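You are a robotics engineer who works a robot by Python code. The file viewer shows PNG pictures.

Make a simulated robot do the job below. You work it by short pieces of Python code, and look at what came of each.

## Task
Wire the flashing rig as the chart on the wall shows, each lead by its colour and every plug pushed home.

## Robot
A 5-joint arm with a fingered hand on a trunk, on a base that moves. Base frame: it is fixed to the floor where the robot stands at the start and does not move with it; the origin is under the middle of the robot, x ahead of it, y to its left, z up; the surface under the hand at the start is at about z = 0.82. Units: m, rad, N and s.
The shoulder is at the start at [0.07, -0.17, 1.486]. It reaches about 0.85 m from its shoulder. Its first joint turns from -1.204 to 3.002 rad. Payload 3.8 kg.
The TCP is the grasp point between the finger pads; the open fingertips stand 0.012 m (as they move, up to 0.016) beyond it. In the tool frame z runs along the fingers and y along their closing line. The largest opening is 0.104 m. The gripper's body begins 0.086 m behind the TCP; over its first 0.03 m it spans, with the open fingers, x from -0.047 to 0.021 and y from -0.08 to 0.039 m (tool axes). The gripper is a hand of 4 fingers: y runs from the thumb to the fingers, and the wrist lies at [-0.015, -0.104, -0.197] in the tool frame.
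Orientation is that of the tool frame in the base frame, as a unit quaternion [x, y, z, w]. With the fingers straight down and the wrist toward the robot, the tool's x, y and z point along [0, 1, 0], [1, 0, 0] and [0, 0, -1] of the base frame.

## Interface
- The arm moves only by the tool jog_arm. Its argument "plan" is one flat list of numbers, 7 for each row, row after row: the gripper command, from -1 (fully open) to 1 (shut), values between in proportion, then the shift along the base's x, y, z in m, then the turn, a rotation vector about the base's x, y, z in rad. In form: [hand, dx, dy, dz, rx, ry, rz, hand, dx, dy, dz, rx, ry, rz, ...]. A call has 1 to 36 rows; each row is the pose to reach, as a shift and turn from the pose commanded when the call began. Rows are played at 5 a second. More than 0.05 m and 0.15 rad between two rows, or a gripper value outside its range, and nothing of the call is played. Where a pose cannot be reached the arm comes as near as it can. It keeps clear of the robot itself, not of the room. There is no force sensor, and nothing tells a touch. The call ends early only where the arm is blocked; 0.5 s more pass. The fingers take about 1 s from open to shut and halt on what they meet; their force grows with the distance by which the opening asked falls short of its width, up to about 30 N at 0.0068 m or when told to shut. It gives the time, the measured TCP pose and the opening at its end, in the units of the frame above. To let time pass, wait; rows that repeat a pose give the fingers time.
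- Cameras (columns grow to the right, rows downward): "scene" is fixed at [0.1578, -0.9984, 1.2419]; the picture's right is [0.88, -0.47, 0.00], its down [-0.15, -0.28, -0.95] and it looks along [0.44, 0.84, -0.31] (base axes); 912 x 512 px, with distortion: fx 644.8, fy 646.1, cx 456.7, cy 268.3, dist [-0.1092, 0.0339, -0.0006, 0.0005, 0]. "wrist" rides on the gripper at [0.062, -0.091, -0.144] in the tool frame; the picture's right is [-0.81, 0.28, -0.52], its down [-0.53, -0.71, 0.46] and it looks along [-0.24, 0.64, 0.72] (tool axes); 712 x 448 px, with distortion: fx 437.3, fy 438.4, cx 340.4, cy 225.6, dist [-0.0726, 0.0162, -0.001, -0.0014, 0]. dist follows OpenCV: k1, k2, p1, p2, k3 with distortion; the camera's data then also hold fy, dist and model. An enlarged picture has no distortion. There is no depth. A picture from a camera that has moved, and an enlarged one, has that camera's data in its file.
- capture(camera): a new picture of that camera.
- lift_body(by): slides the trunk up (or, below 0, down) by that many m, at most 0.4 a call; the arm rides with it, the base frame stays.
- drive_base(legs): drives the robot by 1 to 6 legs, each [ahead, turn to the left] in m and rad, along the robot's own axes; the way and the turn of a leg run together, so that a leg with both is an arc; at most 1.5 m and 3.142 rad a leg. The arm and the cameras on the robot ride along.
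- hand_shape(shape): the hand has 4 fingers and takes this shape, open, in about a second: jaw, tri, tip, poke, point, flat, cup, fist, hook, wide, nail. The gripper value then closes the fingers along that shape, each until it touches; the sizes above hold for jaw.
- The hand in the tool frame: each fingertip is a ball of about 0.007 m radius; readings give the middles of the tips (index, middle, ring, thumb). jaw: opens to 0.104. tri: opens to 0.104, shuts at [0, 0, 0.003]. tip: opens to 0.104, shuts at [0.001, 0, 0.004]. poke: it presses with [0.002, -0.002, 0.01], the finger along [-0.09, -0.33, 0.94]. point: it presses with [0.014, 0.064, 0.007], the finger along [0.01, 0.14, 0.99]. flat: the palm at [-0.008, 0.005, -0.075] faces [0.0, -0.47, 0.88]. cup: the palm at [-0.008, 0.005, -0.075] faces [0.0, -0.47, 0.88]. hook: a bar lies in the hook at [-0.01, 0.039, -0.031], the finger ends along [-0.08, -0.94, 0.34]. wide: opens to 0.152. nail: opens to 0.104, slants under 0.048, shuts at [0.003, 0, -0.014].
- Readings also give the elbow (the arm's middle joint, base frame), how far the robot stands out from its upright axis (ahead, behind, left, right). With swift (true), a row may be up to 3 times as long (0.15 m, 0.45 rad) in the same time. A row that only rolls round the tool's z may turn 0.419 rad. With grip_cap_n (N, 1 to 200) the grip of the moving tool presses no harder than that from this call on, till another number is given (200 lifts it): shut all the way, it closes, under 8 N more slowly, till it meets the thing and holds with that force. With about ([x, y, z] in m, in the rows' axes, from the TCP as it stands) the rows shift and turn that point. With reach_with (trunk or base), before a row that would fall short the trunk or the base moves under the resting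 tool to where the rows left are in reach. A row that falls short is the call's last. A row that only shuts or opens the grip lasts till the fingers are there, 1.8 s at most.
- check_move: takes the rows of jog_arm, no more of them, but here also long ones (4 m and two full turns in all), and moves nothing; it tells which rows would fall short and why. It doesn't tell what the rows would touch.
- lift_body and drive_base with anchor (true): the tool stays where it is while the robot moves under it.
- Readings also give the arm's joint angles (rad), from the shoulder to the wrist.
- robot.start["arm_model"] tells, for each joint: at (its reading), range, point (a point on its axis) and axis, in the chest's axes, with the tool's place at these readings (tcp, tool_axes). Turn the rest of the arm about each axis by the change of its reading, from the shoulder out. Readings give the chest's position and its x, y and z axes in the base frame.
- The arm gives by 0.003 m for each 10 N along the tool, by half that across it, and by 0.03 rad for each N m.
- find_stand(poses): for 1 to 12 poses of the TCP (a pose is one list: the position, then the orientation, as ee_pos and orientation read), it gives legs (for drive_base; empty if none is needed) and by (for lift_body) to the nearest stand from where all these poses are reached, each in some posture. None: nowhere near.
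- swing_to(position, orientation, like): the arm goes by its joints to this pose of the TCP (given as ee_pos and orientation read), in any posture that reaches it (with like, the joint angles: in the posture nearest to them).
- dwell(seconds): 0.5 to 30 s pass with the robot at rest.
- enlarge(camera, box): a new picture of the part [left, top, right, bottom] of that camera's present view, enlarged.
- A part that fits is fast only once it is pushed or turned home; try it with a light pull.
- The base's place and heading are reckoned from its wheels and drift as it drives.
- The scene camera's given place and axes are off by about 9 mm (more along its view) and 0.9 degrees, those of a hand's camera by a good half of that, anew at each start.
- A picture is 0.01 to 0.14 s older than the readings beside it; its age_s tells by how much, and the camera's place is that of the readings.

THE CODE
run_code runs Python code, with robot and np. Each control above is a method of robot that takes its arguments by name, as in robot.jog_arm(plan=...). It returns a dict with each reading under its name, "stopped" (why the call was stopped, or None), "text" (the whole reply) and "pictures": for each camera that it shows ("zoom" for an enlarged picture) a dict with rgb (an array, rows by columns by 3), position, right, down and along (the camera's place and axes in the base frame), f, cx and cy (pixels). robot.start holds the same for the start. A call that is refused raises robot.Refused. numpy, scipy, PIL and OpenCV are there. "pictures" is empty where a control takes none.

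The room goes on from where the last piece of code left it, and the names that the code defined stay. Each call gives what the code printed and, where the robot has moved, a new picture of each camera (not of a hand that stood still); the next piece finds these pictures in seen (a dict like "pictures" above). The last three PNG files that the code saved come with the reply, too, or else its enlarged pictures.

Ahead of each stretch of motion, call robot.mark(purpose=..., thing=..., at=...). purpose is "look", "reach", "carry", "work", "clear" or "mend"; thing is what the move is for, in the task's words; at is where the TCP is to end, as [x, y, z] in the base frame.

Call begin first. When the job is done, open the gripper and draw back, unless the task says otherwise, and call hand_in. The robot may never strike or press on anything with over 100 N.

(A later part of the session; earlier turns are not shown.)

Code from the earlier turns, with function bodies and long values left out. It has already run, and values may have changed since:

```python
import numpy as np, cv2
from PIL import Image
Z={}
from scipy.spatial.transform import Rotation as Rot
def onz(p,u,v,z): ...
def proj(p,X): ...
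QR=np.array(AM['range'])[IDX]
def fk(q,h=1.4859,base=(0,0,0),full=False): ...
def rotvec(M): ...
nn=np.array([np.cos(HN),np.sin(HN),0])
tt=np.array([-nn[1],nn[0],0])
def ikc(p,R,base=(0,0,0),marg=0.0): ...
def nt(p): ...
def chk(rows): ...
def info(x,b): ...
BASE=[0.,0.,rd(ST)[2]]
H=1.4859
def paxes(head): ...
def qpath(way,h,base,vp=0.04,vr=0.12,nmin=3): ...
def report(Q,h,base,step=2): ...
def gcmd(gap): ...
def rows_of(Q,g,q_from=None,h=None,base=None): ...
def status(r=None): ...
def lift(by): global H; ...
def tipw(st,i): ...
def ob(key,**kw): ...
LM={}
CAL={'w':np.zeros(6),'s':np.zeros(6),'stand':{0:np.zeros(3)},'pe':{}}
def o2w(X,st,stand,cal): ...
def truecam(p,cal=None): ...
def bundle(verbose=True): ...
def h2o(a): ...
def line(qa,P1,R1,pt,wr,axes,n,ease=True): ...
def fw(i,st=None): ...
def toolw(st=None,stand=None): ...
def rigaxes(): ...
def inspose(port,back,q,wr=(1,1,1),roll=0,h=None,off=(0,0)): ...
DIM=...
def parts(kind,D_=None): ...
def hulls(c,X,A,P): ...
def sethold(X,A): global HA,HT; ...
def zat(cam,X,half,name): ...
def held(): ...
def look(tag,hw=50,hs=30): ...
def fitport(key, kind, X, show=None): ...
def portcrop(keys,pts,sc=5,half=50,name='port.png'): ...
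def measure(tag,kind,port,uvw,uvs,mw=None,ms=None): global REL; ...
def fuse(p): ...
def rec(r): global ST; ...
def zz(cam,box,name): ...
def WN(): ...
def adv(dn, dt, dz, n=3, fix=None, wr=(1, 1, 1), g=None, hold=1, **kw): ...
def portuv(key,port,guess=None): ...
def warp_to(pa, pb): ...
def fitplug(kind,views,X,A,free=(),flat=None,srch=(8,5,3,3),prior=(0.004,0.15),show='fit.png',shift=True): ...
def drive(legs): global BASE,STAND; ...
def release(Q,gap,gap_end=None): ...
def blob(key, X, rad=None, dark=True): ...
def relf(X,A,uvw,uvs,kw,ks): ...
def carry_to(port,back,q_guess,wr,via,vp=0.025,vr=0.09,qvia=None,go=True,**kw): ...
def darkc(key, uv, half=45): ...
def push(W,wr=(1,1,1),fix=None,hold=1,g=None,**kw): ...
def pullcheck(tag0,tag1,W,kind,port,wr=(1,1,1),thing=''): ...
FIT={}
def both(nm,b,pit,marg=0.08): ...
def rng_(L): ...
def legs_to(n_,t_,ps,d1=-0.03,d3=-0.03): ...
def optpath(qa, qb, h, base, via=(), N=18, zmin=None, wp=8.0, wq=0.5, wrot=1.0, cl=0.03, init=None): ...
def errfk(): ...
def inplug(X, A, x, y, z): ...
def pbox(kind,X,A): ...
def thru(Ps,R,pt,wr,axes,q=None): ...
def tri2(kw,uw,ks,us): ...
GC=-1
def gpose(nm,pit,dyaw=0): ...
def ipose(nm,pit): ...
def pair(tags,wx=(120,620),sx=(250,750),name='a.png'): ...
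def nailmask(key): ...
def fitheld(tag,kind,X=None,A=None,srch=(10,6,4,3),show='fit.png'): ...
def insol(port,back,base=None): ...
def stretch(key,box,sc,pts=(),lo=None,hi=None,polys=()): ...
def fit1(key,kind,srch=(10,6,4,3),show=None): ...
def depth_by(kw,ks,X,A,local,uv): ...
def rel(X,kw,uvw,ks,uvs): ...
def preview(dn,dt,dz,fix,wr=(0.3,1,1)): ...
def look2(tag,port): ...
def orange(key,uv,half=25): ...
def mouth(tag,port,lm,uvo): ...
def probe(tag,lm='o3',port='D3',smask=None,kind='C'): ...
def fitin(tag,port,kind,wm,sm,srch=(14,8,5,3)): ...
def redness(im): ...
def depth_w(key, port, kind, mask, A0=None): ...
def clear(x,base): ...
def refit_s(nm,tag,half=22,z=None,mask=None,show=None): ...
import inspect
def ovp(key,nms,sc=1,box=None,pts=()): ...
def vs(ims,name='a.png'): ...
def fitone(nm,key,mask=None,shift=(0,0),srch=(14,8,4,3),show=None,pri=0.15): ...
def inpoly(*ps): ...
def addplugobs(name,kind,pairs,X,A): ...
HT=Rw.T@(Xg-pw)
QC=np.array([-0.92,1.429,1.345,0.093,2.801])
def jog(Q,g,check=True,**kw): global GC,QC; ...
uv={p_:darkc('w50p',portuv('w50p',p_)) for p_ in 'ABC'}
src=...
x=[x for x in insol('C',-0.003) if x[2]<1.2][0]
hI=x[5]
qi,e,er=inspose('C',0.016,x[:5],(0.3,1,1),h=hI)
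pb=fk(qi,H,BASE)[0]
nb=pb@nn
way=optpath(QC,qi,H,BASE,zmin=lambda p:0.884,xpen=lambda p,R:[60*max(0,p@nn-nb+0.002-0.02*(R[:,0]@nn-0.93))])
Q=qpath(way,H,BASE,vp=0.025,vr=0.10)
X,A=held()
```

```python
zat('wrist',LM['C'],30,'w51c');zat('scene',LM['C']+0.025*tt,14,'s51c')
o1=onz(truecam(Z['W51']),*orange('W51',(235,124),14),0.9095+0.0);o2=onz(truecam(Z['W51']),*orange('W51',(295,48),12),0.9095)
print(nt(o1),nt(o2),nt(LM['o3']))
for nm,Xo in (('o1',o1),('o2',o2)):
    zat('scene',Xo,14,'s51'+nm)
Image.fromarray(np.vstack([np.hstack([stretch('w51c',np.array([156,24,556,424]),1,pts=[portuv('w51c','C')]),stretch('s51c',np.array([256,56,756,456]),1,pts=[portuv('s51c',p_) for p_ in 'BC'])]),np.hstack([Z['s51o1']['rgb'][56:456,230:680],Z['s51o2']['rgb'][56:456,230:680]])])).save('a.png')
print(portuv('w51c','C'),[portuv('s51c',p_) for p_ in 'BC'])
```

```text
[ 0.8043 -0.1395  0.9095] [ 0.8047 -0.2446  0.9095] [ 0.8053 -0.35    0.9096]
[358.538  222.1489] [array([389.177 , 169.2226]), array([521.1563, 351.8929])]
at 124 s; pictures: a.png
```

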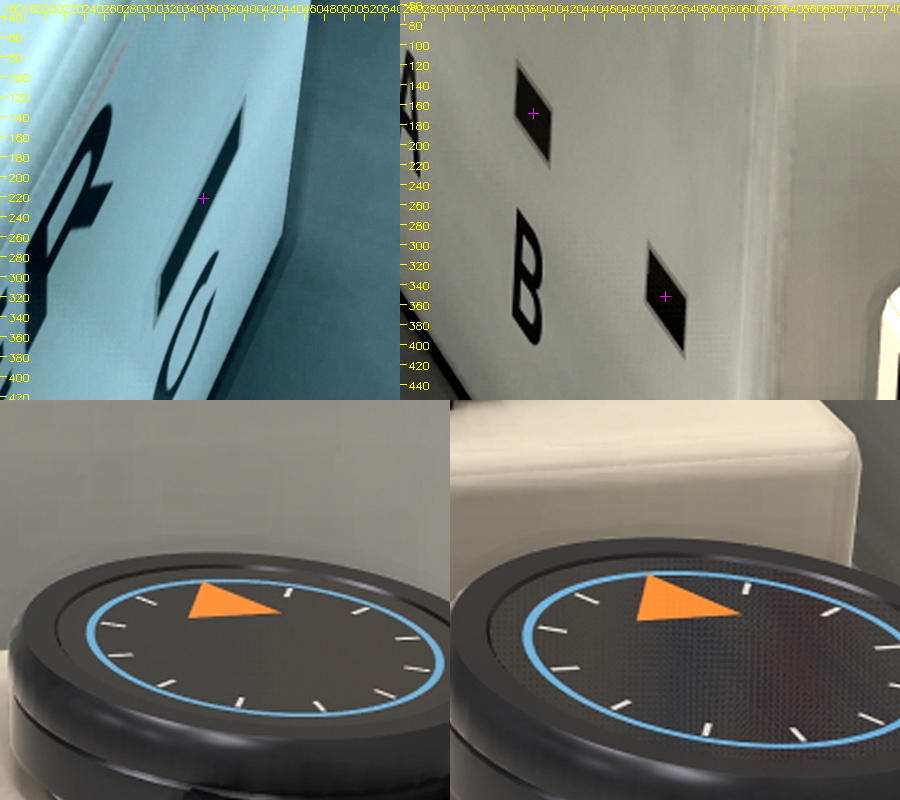

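```python
uvc=darkc('w51c',(356,230),130);print(uvc)
ob('w51c',C=(*uvc,2.5))
ob('s51c',C=(*darkc('s51c',(521,352),80),2.0),B=(*darkc('s51c',(389,169),70),2.0))
LM['o1']=o1;LM['o2']=o2
for nm in ('o1','o2'):
    ob('s51'+nm,**{nm:(*orange('s51'+nm,proj(truecam(Z['s51'+nm]),LM[nm])[0],70),2.0)})
    ob('W51',**{nm:(*orange('W51',proj(truecam(Z['W51']),LM[nm])[0],12),0.4)})
bundle()
X,A=fitheld('51','A')
Ar=paxes(rigaxes());print('port-tip',1000*Ar.T@(LM['C']-X), H-hI)
```

```text
w51c blob px 2862 extent 84 205
[354.601  236.4071]
s51c blob px 2165 extent 39 100
s51c blob px 1897 extent 36 92
cost 54.99465394492907 w [ 0.0007  0.0028 -0.0026 -0.0091 -0.0001 -0.0064] s [-0.0042  0.0063 -0.0158  0.0032 -0.0017  0.005 ] stands {0: array([0., 0., 0.]), 1: array([ 0.0009, -0.0009,  0.011 ]), 2: array([0.0014, 0.0029, 0.0044]), 3: array([ 0.0035,  0.0009, -0.0022]), 4: array([0.0026, 0.0023, 0.0038])}
  big w3_k f0 [-4.9297 -0.2798]
  big W17 B [ 1.3327 -3.0279]
fit A n 158 med|r| 0.32 tip [ 0.7417 -0.0537  0.9217] head -1.64 pitch 1.15 roll -1.98 ray miss mm 0.11
HT [ 0.0257 -0.0008 -0.0015] axis [0.9383 0.0053 0.3457]
tips in plug frame [array([-24.6, -12.6,   4.3]), array([-26.4,  14.3,   4.9])]
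port-tip [ 16.7205   3.4504 -56.5304] 0.056243471989599225
at 124 s; pictures: fit.png
```

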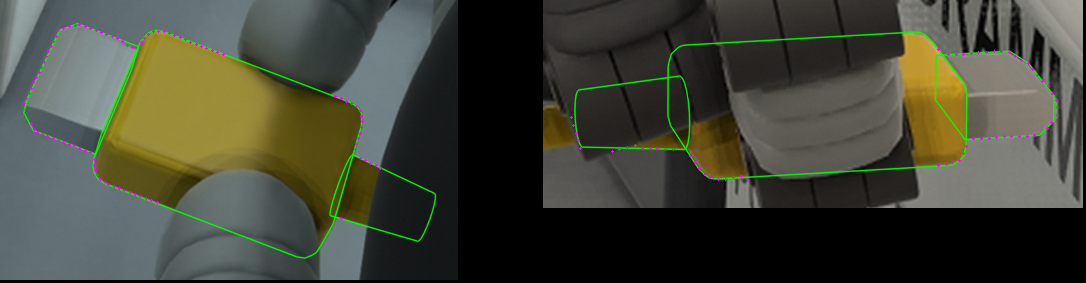

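```python
def goal(port,back,X,A,off=(0,0)):
    # commanded tip point and tool rotation that bring the measured plug (X,A) square to the port
    Aw=paxes(rigaxes());Ao=paxes(h2o(rigaxes()));pa,Ra=fk(QC,H,BASE)
    d=Aw.T@(LM[port]-X)+[-back,off[0],off[1]];v=Aw.T@rotvec(Aw@A.T)
    return pa+Ra@HT+Ao@d,Rot.from_rotvec(Ao@v).as_matrix()@Ra
def besth(port,back,X,A):
    P,R=goal(port,back,X,A);L=ikc(P-R@HT,R,BASE);L=sorted(L,key=lambda x:np.linalg.norm(x[:5]-QC));return L[0]
for b in (0.004,0,-0.003,-0.009): print(b,info(besth('C',b,X,A),BASE),besth('C',b,X,A)[5])
```

```text
0.004 q=[ 0.51  0.84  0.66 -1.6   2.38] h=1.28 sv=0.084 dn=-1.5 dt=-1.3 dz=0.7 cl=0.04 1.2828387439449156
0 q=[ 0.52  0.85  0.66 -1.61  2.37] h=1.27 sv=0.086 dn=-1.5 dt=-1.3 dz=0.6 cl=0.03 1.2735514025667776
-0.003 q=[ 0.53  0.86  0.67 -1.62  2.36] h=1.27 sv=0.087 dn=-1.6 dt=-1.3 dz=0.6 cl=0.03 1.2660890686069561
-0.009 q=[ 0.55  0.88  0.68 -1.65  2.33] h=1.25 sv=0.090 dn=-1.6 dt=-1.3 dz=0.5 cl=0.02 1.2495107876263112
at 124 s; pictures: none, as the robot has not moved
```

```python
lift(-0.060)
Z['W52']=WN();X,A=held();print('port-tip',1000*Ar.T@(LM['C']-X))
def togoal(port,back,X,A,n=3,off=(0,0),wr=(0.3,1,1),hold=1,**kw):
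    P,R=goal(port,back,X,A,off);Q=line(QC,P,R,HT,wr,paxes(h2o(rigaxes())),n)
    return jog(np.r_[Q,np.repeat(Q[-1:],hold,0)],GC,**kw)
def see(tag,port,kind,show='fit.png',smask=None):
    Z['W'+tag]=WN();X,A=held();zat('wrist',X-0.008*A[:,0],66,'w'+tag);zat('scene',X-0.010*A[:,0],22,'s'+tag)
    FIT['h'+kind]=(X,A)
    vs([ovp('w'+tag,['h'+kind],pts=[LM[port]]),ovp('s'+tag,['h'+kind],pts=[LM[port]])],'b.png')
see('52','C','A')
X,A=fitheld('52','A');print('port-tip',1000*Ar.T@(LM['C']-X))
```

```text
t 125.4 stop None gap 0.0114 ee(nt) [ 0.7162 -0.0599  0.8515] ee-fk mm [-1.1 -2.3 -0.2] rot deg [-0.19  0.28 -0.53] dq [ 0.002 -0.    -0.01  -0.     0.006] dh 0.0028 tips [0.0027, 0.0117, -0.0133] [0.0028, -0.0151, -0.0155]
port-tip [16.78    2.7924  3.3263]
fit A n 148 med|r| 0.30 tip [ 0.7418 -0.0527  0.8622] head -0.72 pitch 1.25 roll -1.02 ray miss mm 0.09
HT [ 0.026  -0.0011 -0.0017] axis [ 0.939  -0.0089  0.3437]
tips in plug frame [array([-26. , -12.5,   3.3]), array([-26.4,  14.4,   4.4])]
port-tip [16.558   2.4518  3.0033]
at 125 s; pictures: scene, wrist, b.png, fit.png
```

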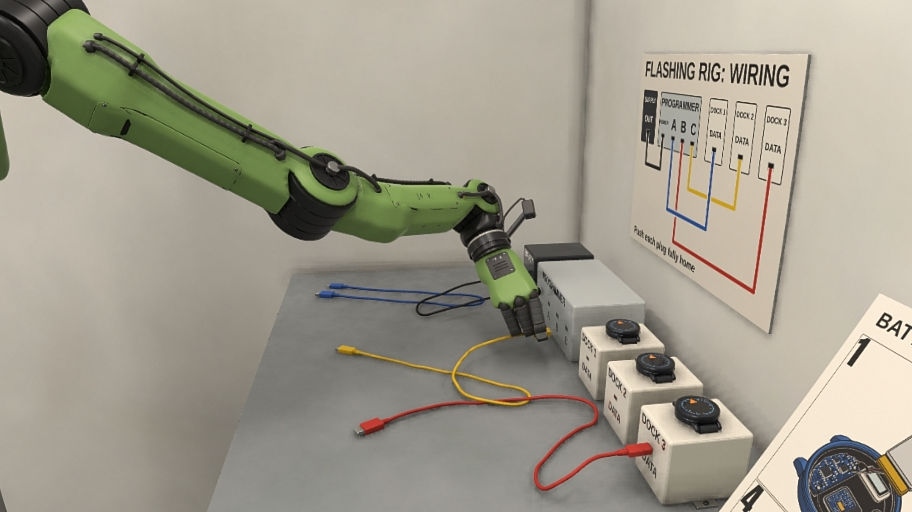

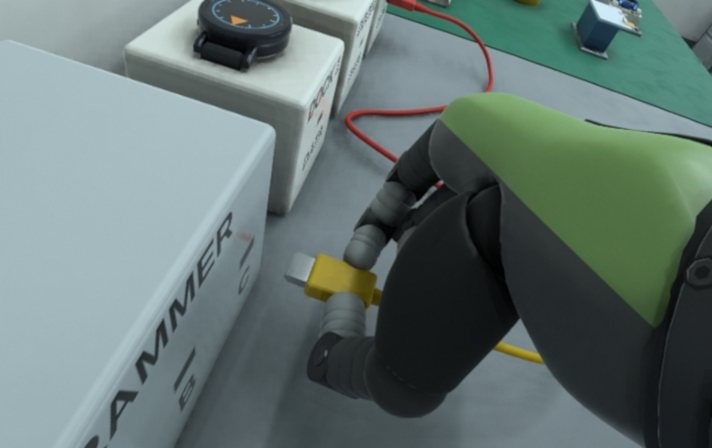

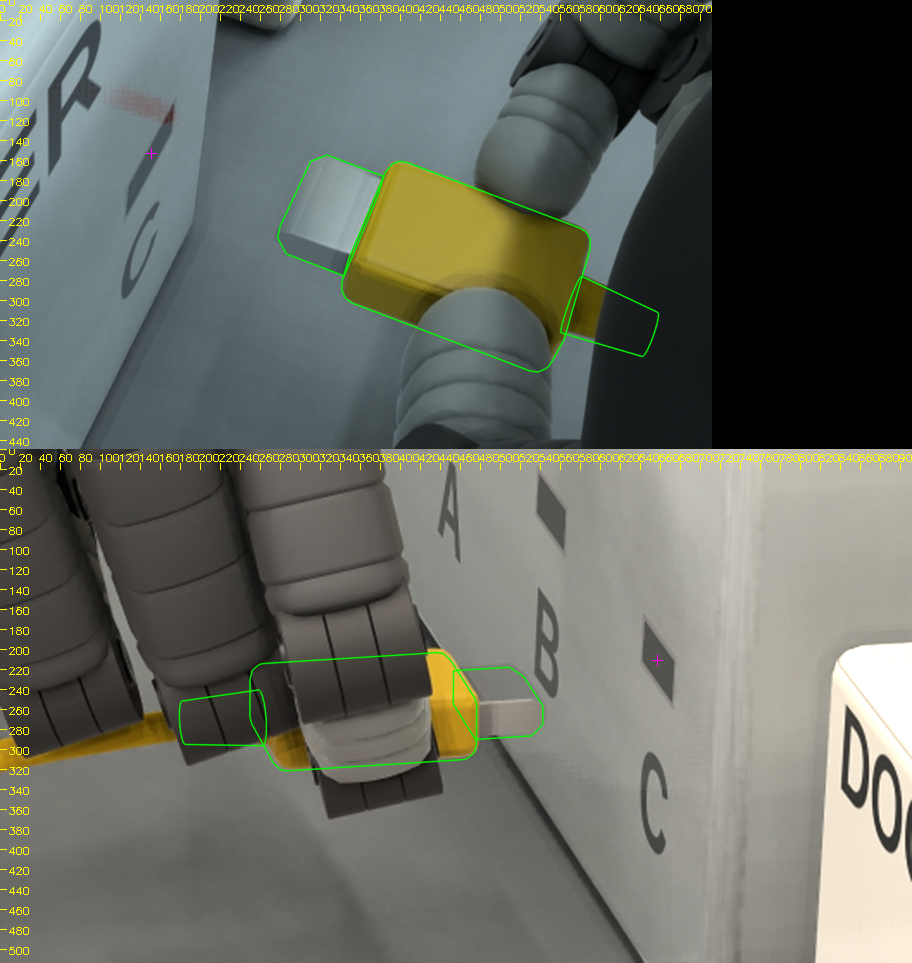

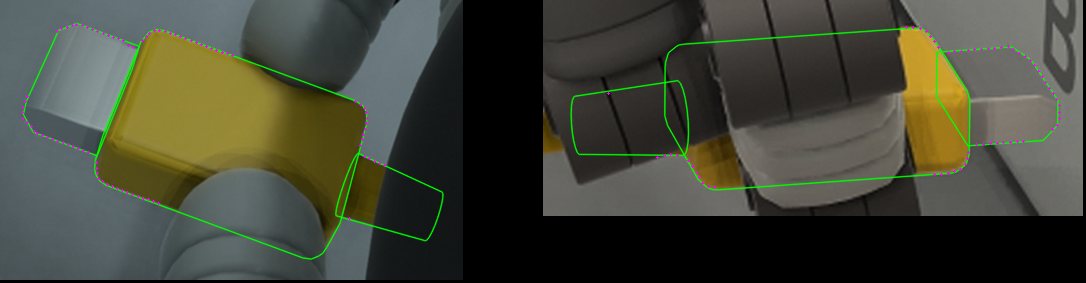

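```python
uw=darkc('w52',(149,161),62);us=darkc('s52',(658,211),50);print(uw,us)
r_=rel(X,'w52',uw,'s52',us)
off=(r_-1000*Ar.T@(LM['C']-X))/1000;print(off)
togoal('C',0.002-off[0],X,A,n=4,off=off[1:])
see('53','C','A')
X,A=fitheld('53','A');print('port-tip',1000*Ar.T@(LM['C']-X))
```

```text
w52 blob px 1267 extent 48 110
s52 blob px 1394 extent 32 80
[149.6504 158.472 ] [657.9232 211.9648]
port-tip mm [16.66  2.94  2.57] miss 0.13
[ 0.0001  0.0005 -0.0004]
end err mm 0.00 rot [ 1.17 -0.01  0.05] q [ 0.53  0.85  0.65 -1.61  2.38]
t 126.6 stop None gap 0.0113 ee(nt) [ 0.7301 -0.0557  0.8558] ee-fk mm [-1.6 -1.2  1.1] rot deg [-0.34  0.32 -0.2 ] dq [-0.002  0.002  0.002 -0.011 -0.001] dh 0.0011 tips [0.0027, 0.0117, -0.0133] [0.0028, -0.0151, -0.0155]
fit A n 153 med|r| 0.40 tip [ 0.756  -0.0493  0.8648] head -0.08 pitch -0.77 roll 0.84 ray miss mm 0.01
HT [ 0.0257 -0.0007 -0.0011] axis [ 0.9353 -0.0021  0.354 ]
tips in plug frame [array([-25.9, -12.2,   3.7]), array([-26.5,  14.7,   4.9])]
port-tip [ 2.3369 -0.8205  0.3594]
at 127 s; pictures: scene, wrist, b.png, fit.png
```

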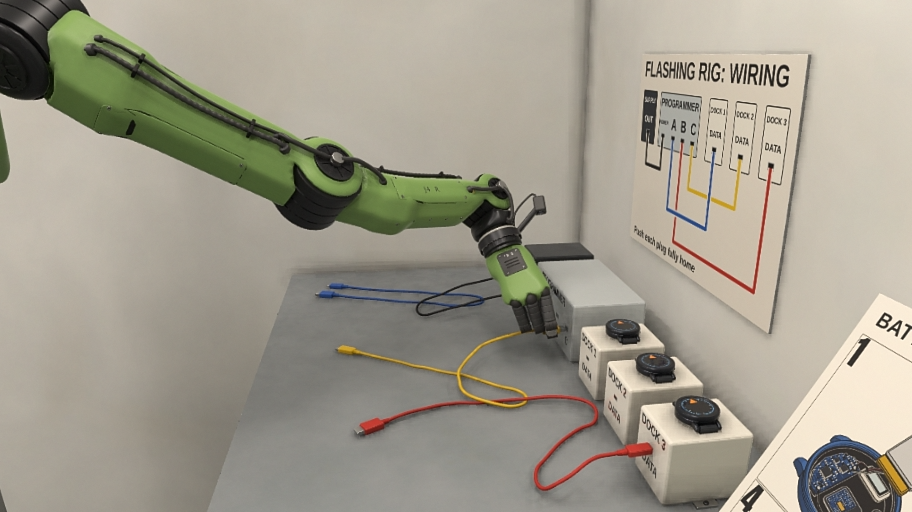

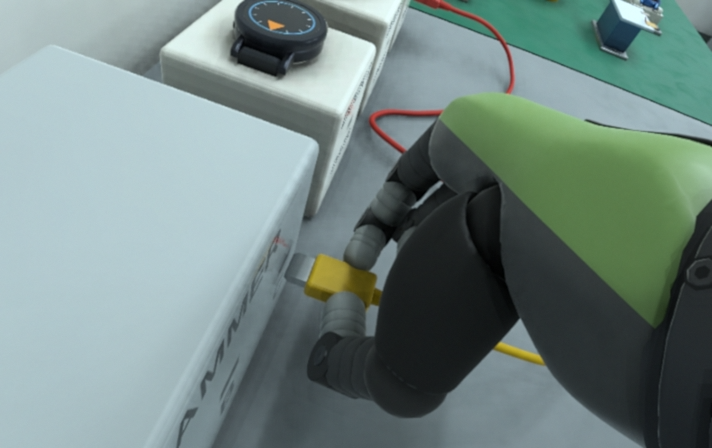

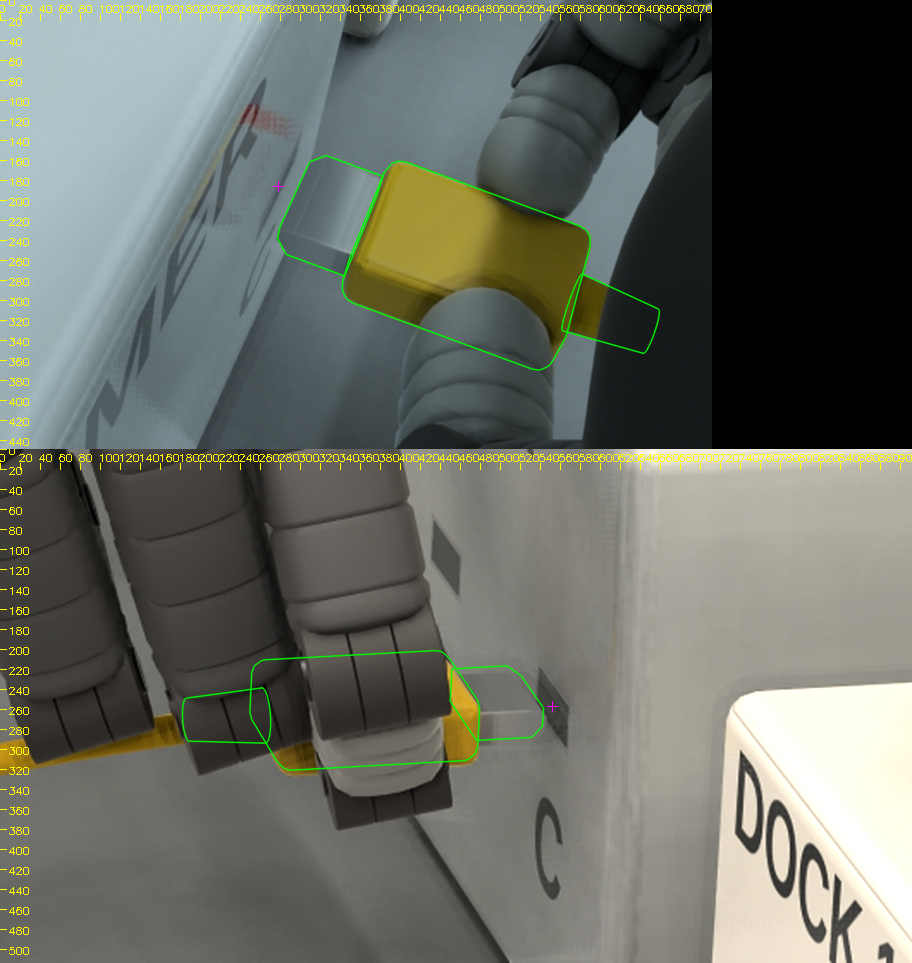

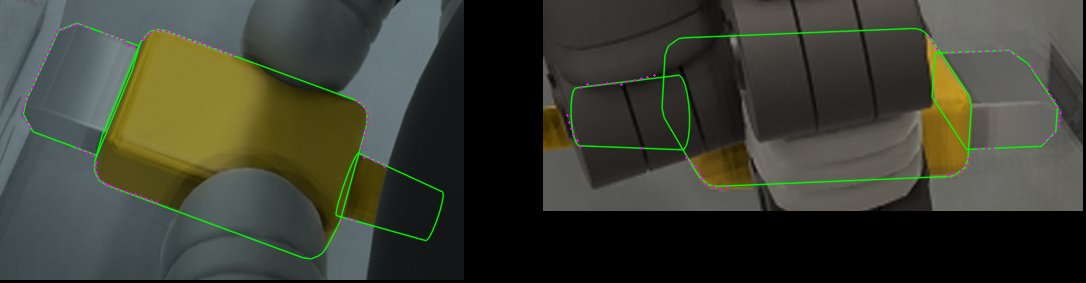

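```python
Image.fromarray(np.hstack([stretch('w53',np.array([220,110,380,290]),3,pts=[(276.5,193)]),stretch('s53',np.array([440,170,600,350]),3,pts=[(553,258.5)])])).save('a.png')
r_=rel(X,'w53',(276.5,193),'s53',(553,258.5))
```

```text
port-tip mm [ 2.46 -0.21 -0.2 ] miss 0.25
at 127 s; pictures: a.png
```

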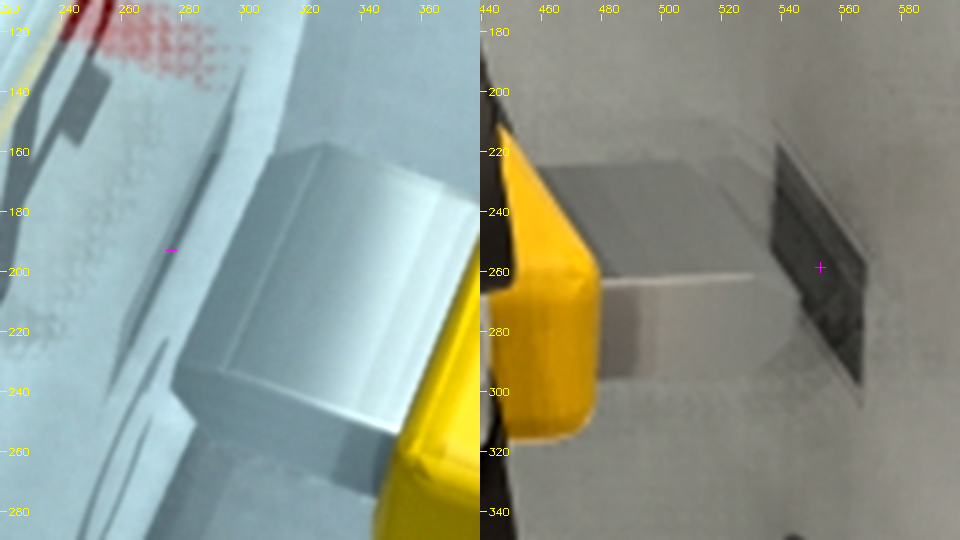

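```python
robot.mark(purpose='work',thing='push the yellow wide plug into socket C',at=[float(v) for v in fk(QC,H,BASE)[0]+0.0115*nn])
push([(2.2,-0.2,0),(4.4,-0.2,0),(6.4,-0.2,0)],wr=(0.5,1,1),hold=0)
see('54','C','A')
Xp,Ap_=held();print('pred port-tip',1000*Ar.T@(LM['C']-Xp))
```

```text
end rot err [ 1.08 -0.05  0.13] pos 0.01
t 127.7 stop None gap 0.0113 ee(nt) [ 0.7361 -0.0567  0.8557] ee-fk mm [-2.1 -2.1  1. ] rot deg [-0.53  0.31 -0.62] dq [ 0.     0.     0.003 -0.014  0.002] dh 0.0011 tips [0.0031, 0.0127, -0.0131] [0.0016, -0.0152, -0.0148]
pred port-tip [-3.3084 -0.7641  0.2071]
at 128 s; pictures: scene, wrist, b.png
```

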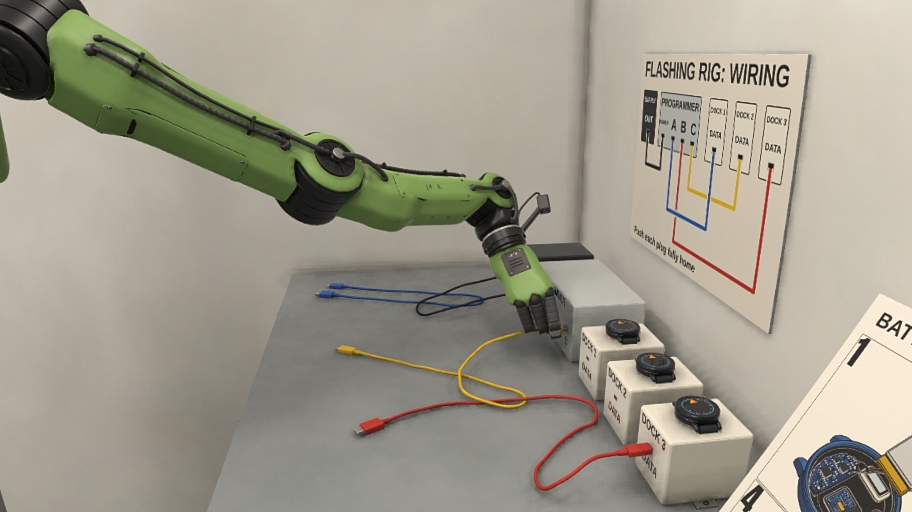

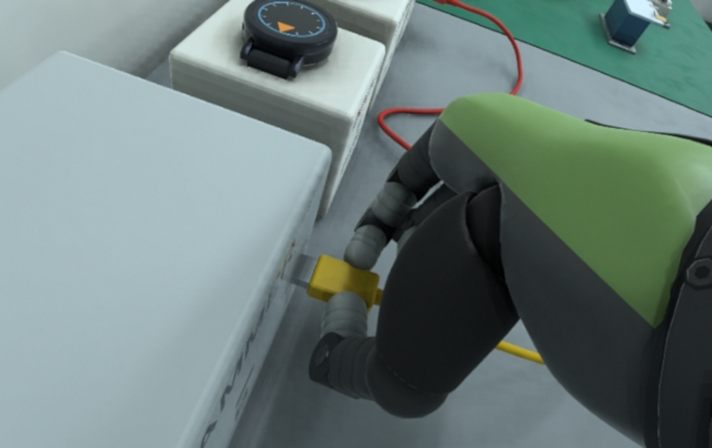

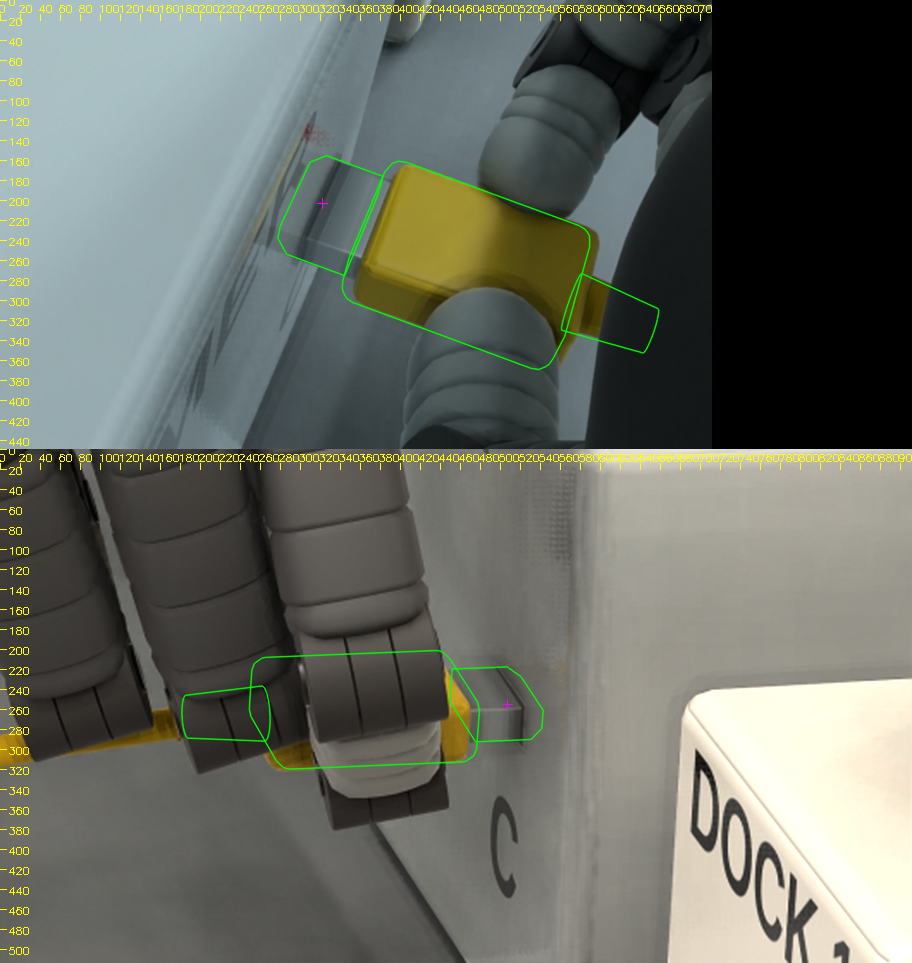

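```python
zat('scene',LM['C']-0.004*nn,12,'s54b');zat('wrist',LM['C']-0.006*nn,34,'w54b')
X,A=fitheld('54','A');print('port-tip',1000*Ar.T@(LM['C']-X))
u,v=portuv('s54b','C').astype(int);u2,v2=portuv('w54b','C').astype(int)
Image.fromarray(np.hstack([stretch('s54b',np.array([u-100,v-100,u+60,v+100]),3),stretch('w54b',np.array([u2-90,v2-150,u2+150,v2+150]),2)])).save('a.png')
```

```text
fit A n 141 med|r| 0.70 tip [ 0.7618 -0.0489  0.8648] head 0.93 pitch -0.50 roll 1.74 ray miss mm 0.95
HT [ 0.0258 -0.0011 -0.0008] axis [ 0.9365 -0.0226  0.35  ]
tips in plug frame [array([-25.9, -13.1,   3.9]), array([-27.3,  14.9,   4.1])]
port-tip [-3.5028 -1.1847  0.3782]
at 128 s; pictures: fit.png, a.png
```

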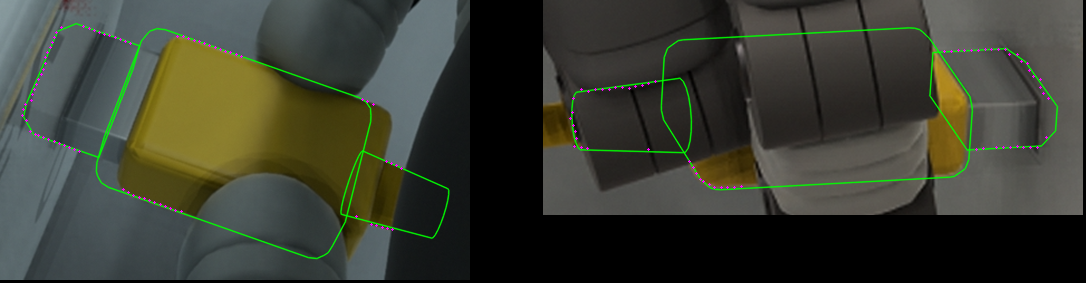

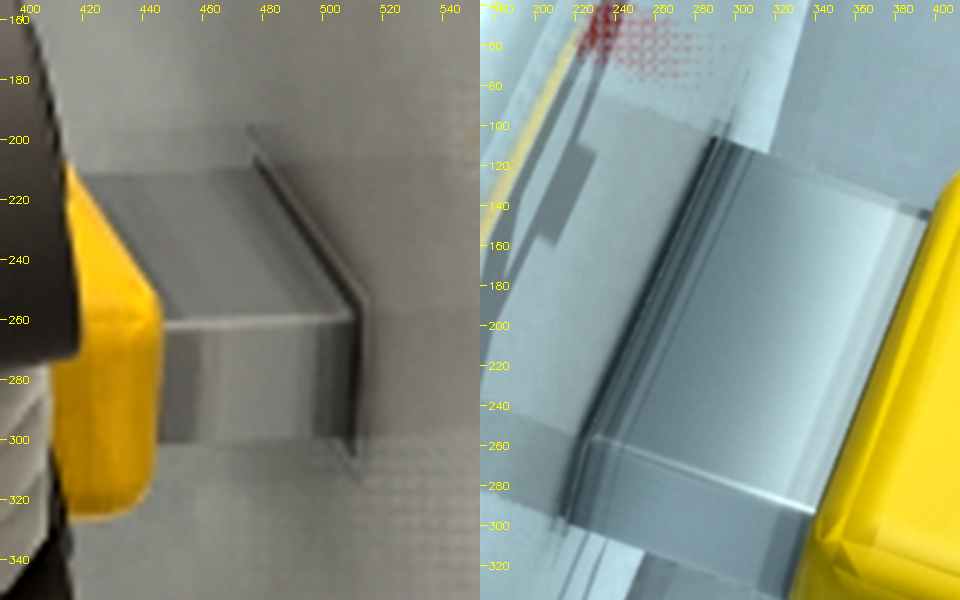

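```python
HT=np.array([0.0257,-0.0007,-0.0011]);HA=toolw()[1].T@paxes(rigaxes())
push([(0,0,0),(2,0.3,-0.1),(4,0.6,-0.3),(6,0.9,-0.5),(7.5,1.1,-0.6)],wr=(0.5,1,1),hold=0,grip_cap_n=200)
def seat(tag,port,kind):
    Z['W'+tag]=WN();zat('scene',LM[port]-0.012*nn,22,'s'+tag);zat('wrist',LM[port]-0.012*nn,60,'w'+tag)
    Aw=paxes(rigaxes());FIT['h'+kind]=(LM[port]+Aw[:,0]*DIM[kind]['Lt']/1000,Aw)
    ims=[]
    for k in ('w'+tag,'s'+tag):
        c=truecam(Z[k]);u,v=proj(c,LM[port]-0.012*nn)[0].astype(int);box=np.array([max(u-150,0),max(v-110,0),u+150,v+110])
        a=stretch(k,box,2,polys=[V for V,E in hulls(c,*FIT['h'+kind],parts(kind))[1:]]);b=stretch(k,box,2)
        ims.append(np.hstack([b,a]))
    vs(ims,'b.png');print('rigid-model depth mm',-1000*Aw[:,0]@(LM[port]-held()[0]))
seat('55','C','A')
```

```text
end rot err [ 1.62 -0.11  0.21] pos 0.01
t 129.1 stop None gap 0.0102 ee(nt) [ 0.7399 -0.0552  0.8541] ee-fk mm [-5.8 -1.9  0.1] rot deg [-0.25  0.43 -0.84] dq [-0.002 -0.002 -0.002 -0.016  0.008] dh 0.0001 tips [0.0031, 0.0127, -0.0131] [0.0011, -0.0142, -0.0148]
rigid-model depth mm 7.509878029351481
at 129 s; pictures: scene, wrist, b.png
```

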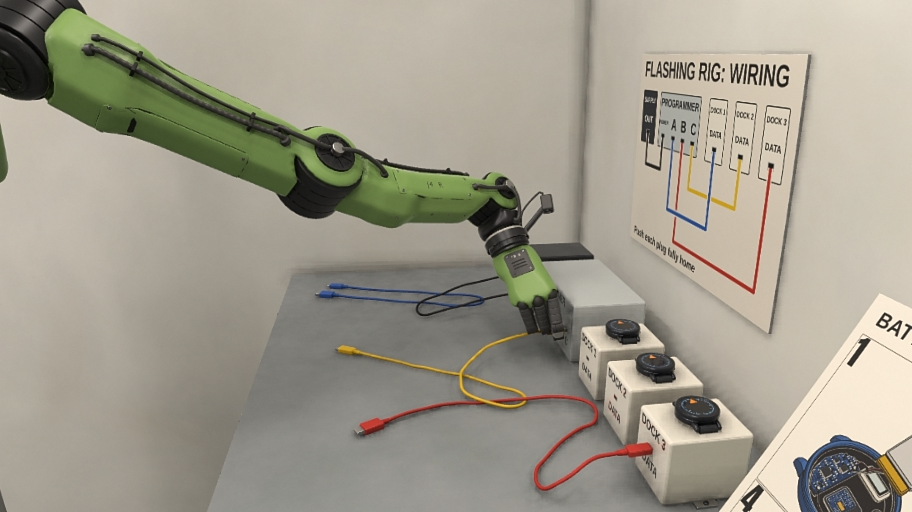

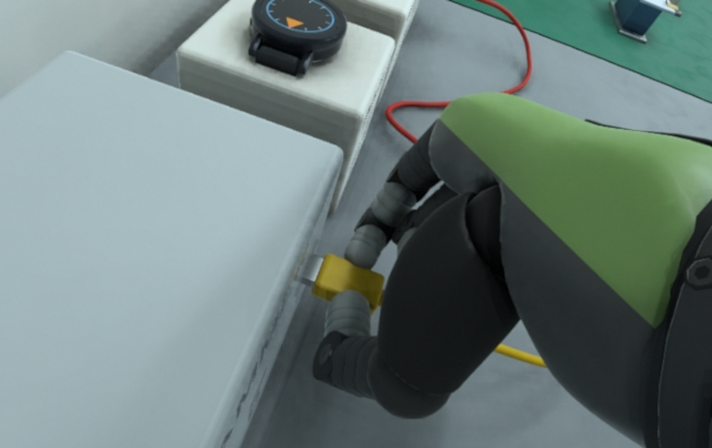

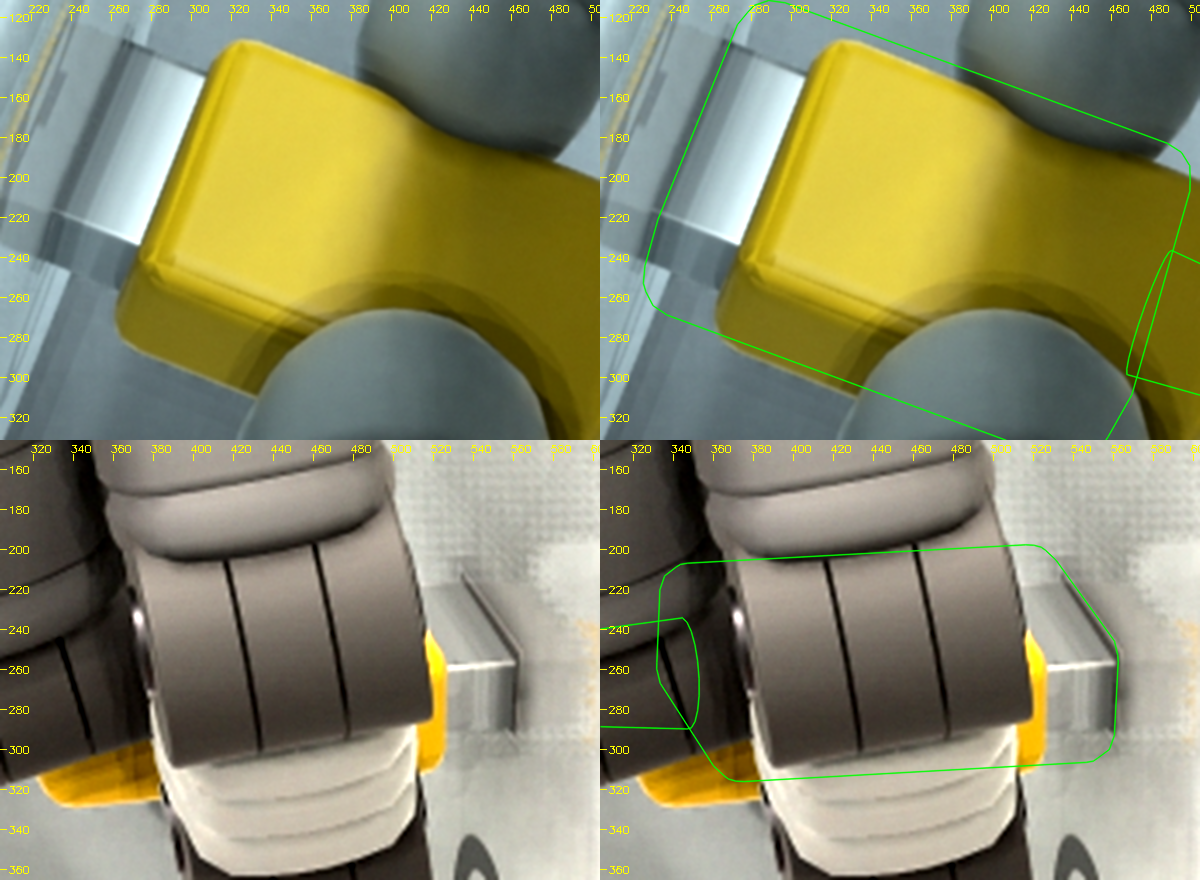

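```python
push([(1,0,0.8),(2.5,0.1,1.2),(4,0.2,1.3)],wr=(0.5,1,1),hold=0)
seat('56','C','A')
```

```text
end rot err [ 0.74 -0.06  0.1 ] pos 0.01
t 130.0 stop None gap 0.01 ee(nt) [ 0.7424 -0.0551  0.8551] ee-fk mm [-7.2 -2.1 -0.2] rot deg [-0.79  0.53 -0.79] dq [-0.007 -0.004  0.005 -0.022  0.006] dh 0.0001 tips [0.0031, 0.0127, -0.0131] [0.0004, -0.0144, -0.0151]
rigid-model depth mm 10.40706785613634
at 130 s; pictures: scene, wrist, b.png
```

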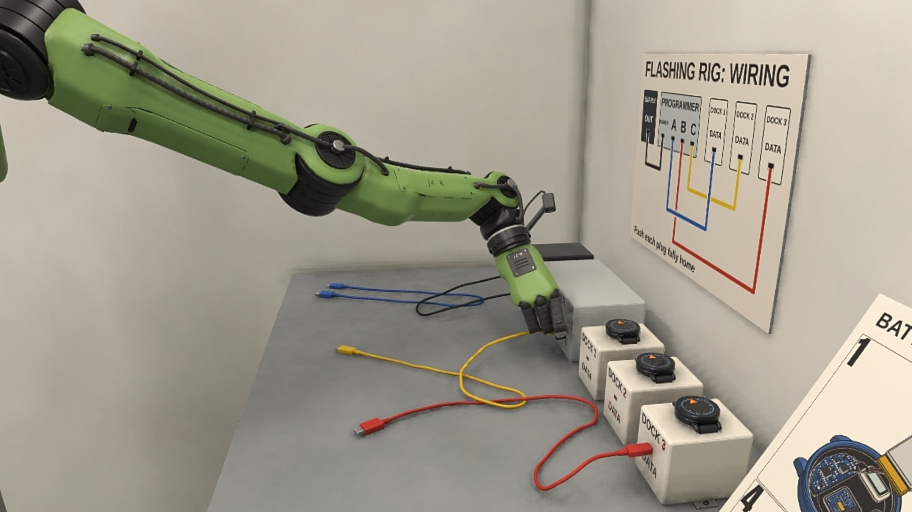

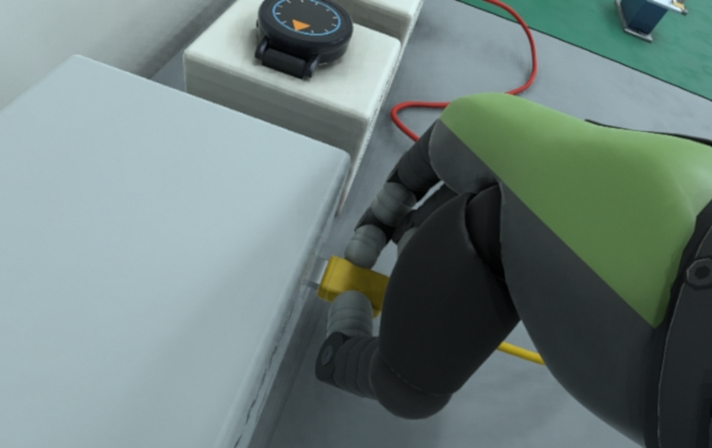

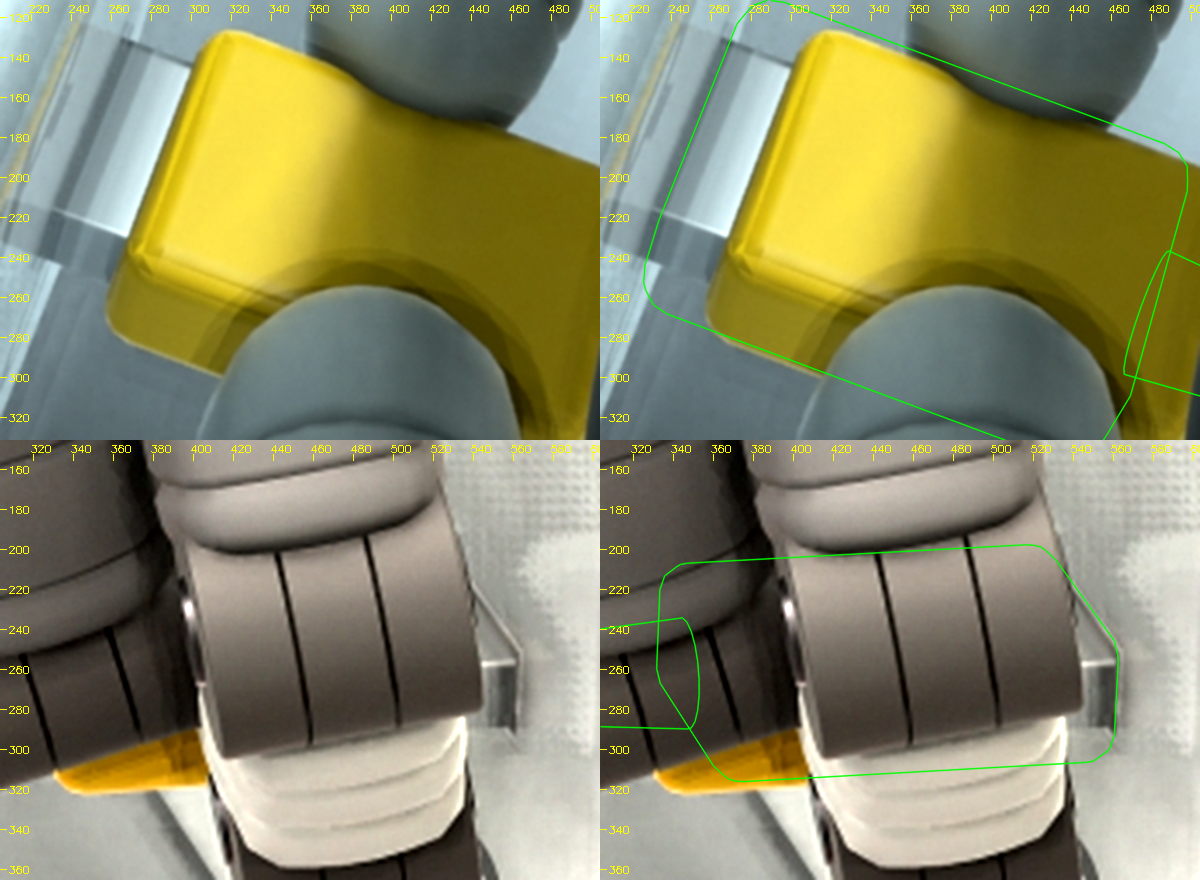

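```python
robot.mark(purpose='work',thing='take the yellow wide plug behind its shoulders to push it home in C',at=[float(v) for v in fk(QC,H,BASE)[0]-0.028*nn+[0,0,-0.004]])
go=gcmd(0.024)
push([(-5.5,-0.6,-0.4),(-6.5,-0.8,-0.5),(-14,-1,-1.5),(-24,-1,-3.2),(-28.5,-1,-4),(-28.5,-1,-4)],wr=(0.15,1,0.6),hold=0,g=[1,go,go,go,go,1],grip_cap_n=15)
seat('57','C','A')
Aw=paxes(rigaxes());print('tips rel port',[np.round(1000*Aw.T@(fw(i)-LM['C']),1) for i in (0,3)])
```

```text
end rot err [-5.09  0.   -0.12] pos 0.00
t 133.2 stop None gap 0.0008 ee(nt) [ 0.7181 -0.0582  0.8528] ee-fk mm [-3.1 -3.3  1.4] rot deg [-0.29  0.44 -0.82] dq [ 0.004  0.001 -0.004 -0.016  0.   ] dh -0.0008 tips [0.0055, 0.0036, -0.0141] [0.0047, -0.0108, -0.0162]
rigid-model depth mm -13.370528656845337
tips rel port [array([-36.8,  -3.9,   2.5]), array([-38.2,  10.5,   3.5])]
at 133 s; pictures: scene, wrist, b.png
```

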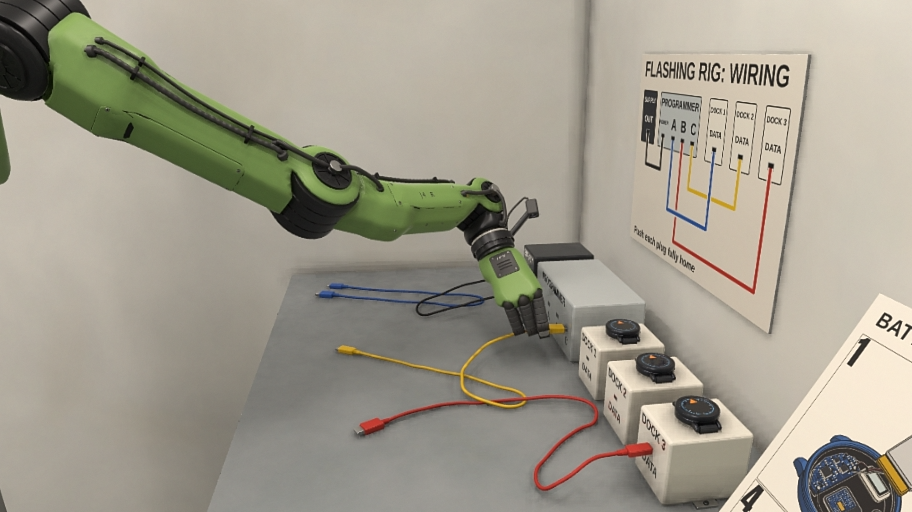

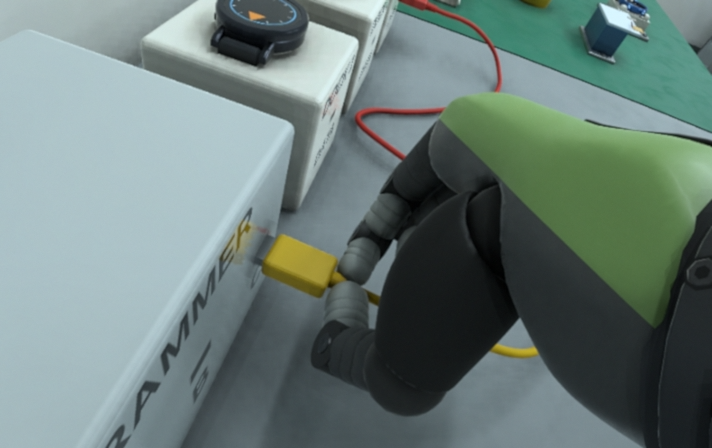

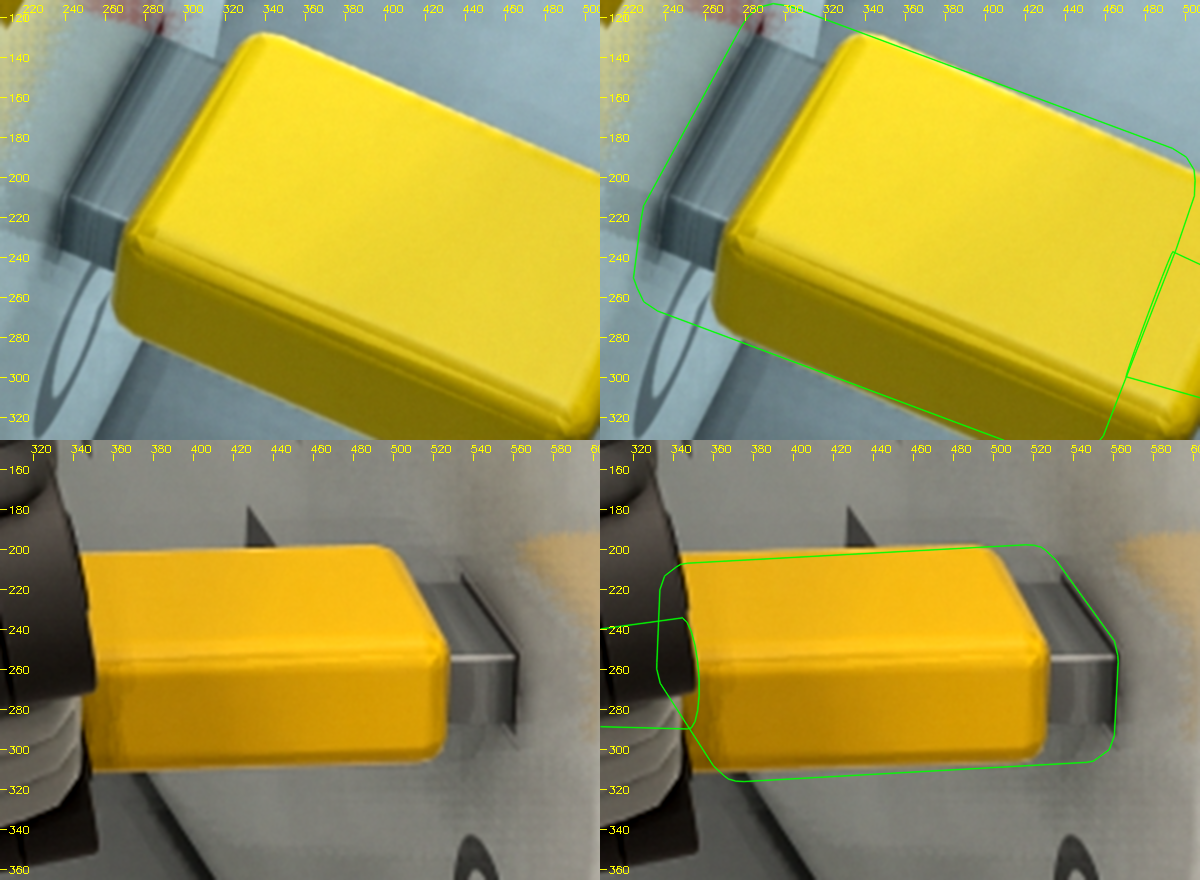

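```python
zat('wrist',LM['C']-0.03*nn,55,'w57b');zat('scene',LM['C']-0.035*nn,22,'s57b')
Xn=LM['C']+Aw[:,0]*0.0043+Aw[:,1]*0.0007
FIT['hA']=(Xn,Aw)
def ovf(key,nms,sc=1):
    im=ovp(key,nms,sc);p=Z[key];c=truecam(p)
    for i in (0,3):
        Xf=o2w(tipw(p['st'],i),p['st'],p['stand'],CAL);uv=proj(c,Xf)[0];cv2.circle(im,(int(uv[0]*sc),int(uv[1]*sc)),int(sc*0.007*p['f']/np.linalg.norm(Xf-c['position'])),(255,0,0),1)
    return im
vs([ovf('w57b',['hA']),ovf('s57b',['hA'])],'b.png')
```

```text
at 133 s; pictures: b.png
```

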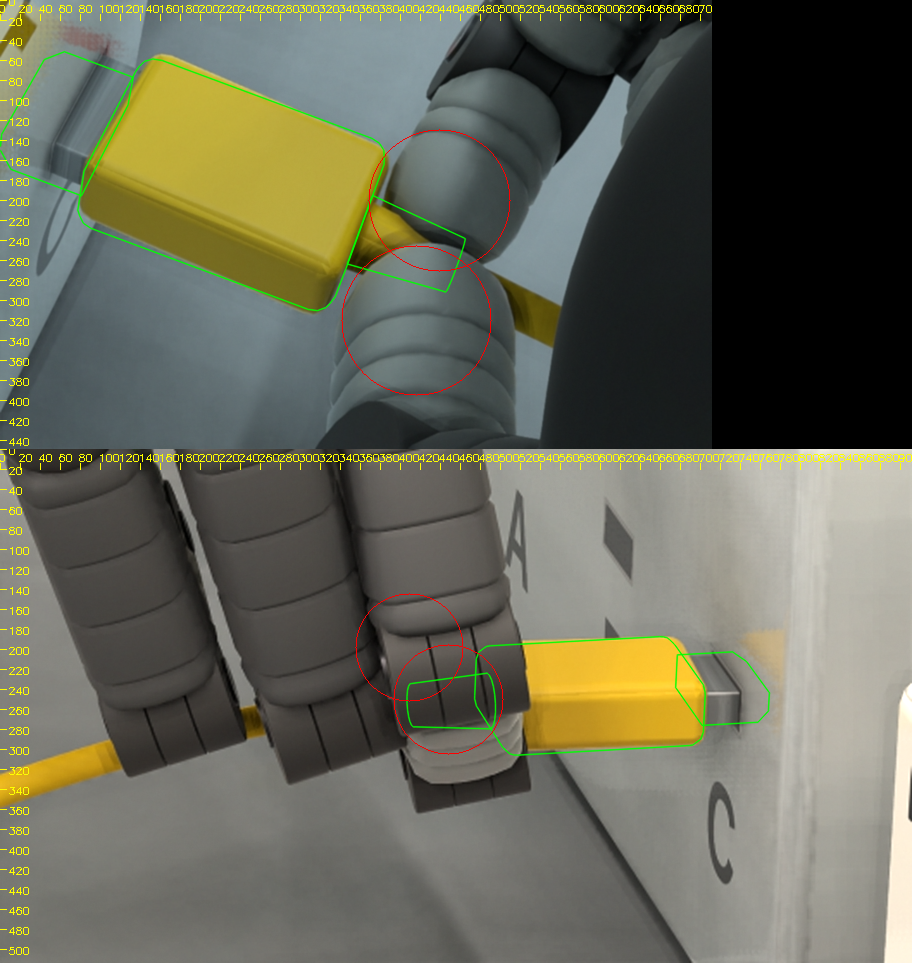

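```python
robot.mark(purpose='work',thing='push the yellow wide plug home in socket C',at=[float(v) for v in fk(QC,H,BASE)[0]+0.014*nn])
push([(2,-0.8,-0.8),(5,-1,-1.2),(8,-0.8,-1.2),(11,-0.5,-1.1),(13.5,-0.3,-1.0)],wr=(0.15,1,0.6),hold=0,grip_cap_n=25)
seat('58','C','A')
print('tips rel port',[np.round(1000*Aw.T@(fw(i)-LM['C']),1) for i in (0,3)])
```

```text
end rot err [ 2.25 -0.01  0.06] pos 0.00
t 134.7 stop None gap 0.0 ee(nt) [ 0.7257 -0.0575  0.8498] ee-fk mm [-9.  -2.7 -0.5] rot deg [-0.8   0.09 -0.92] dq [-0.014 -0.003  0.016 -0.027  0.015] dh -0.0015 tips [0.0039, 0.0045, -0.0141] [0.0014, -0.0099, -0.0159]
rigid-model depth mm -6.321974016830462
tips rel port [array([-31.3,  -5.6,  -1.2]), array([-34.2,   8.8,  -0.6])]
at 135 s; pictures: scene, wrist, b.png
```

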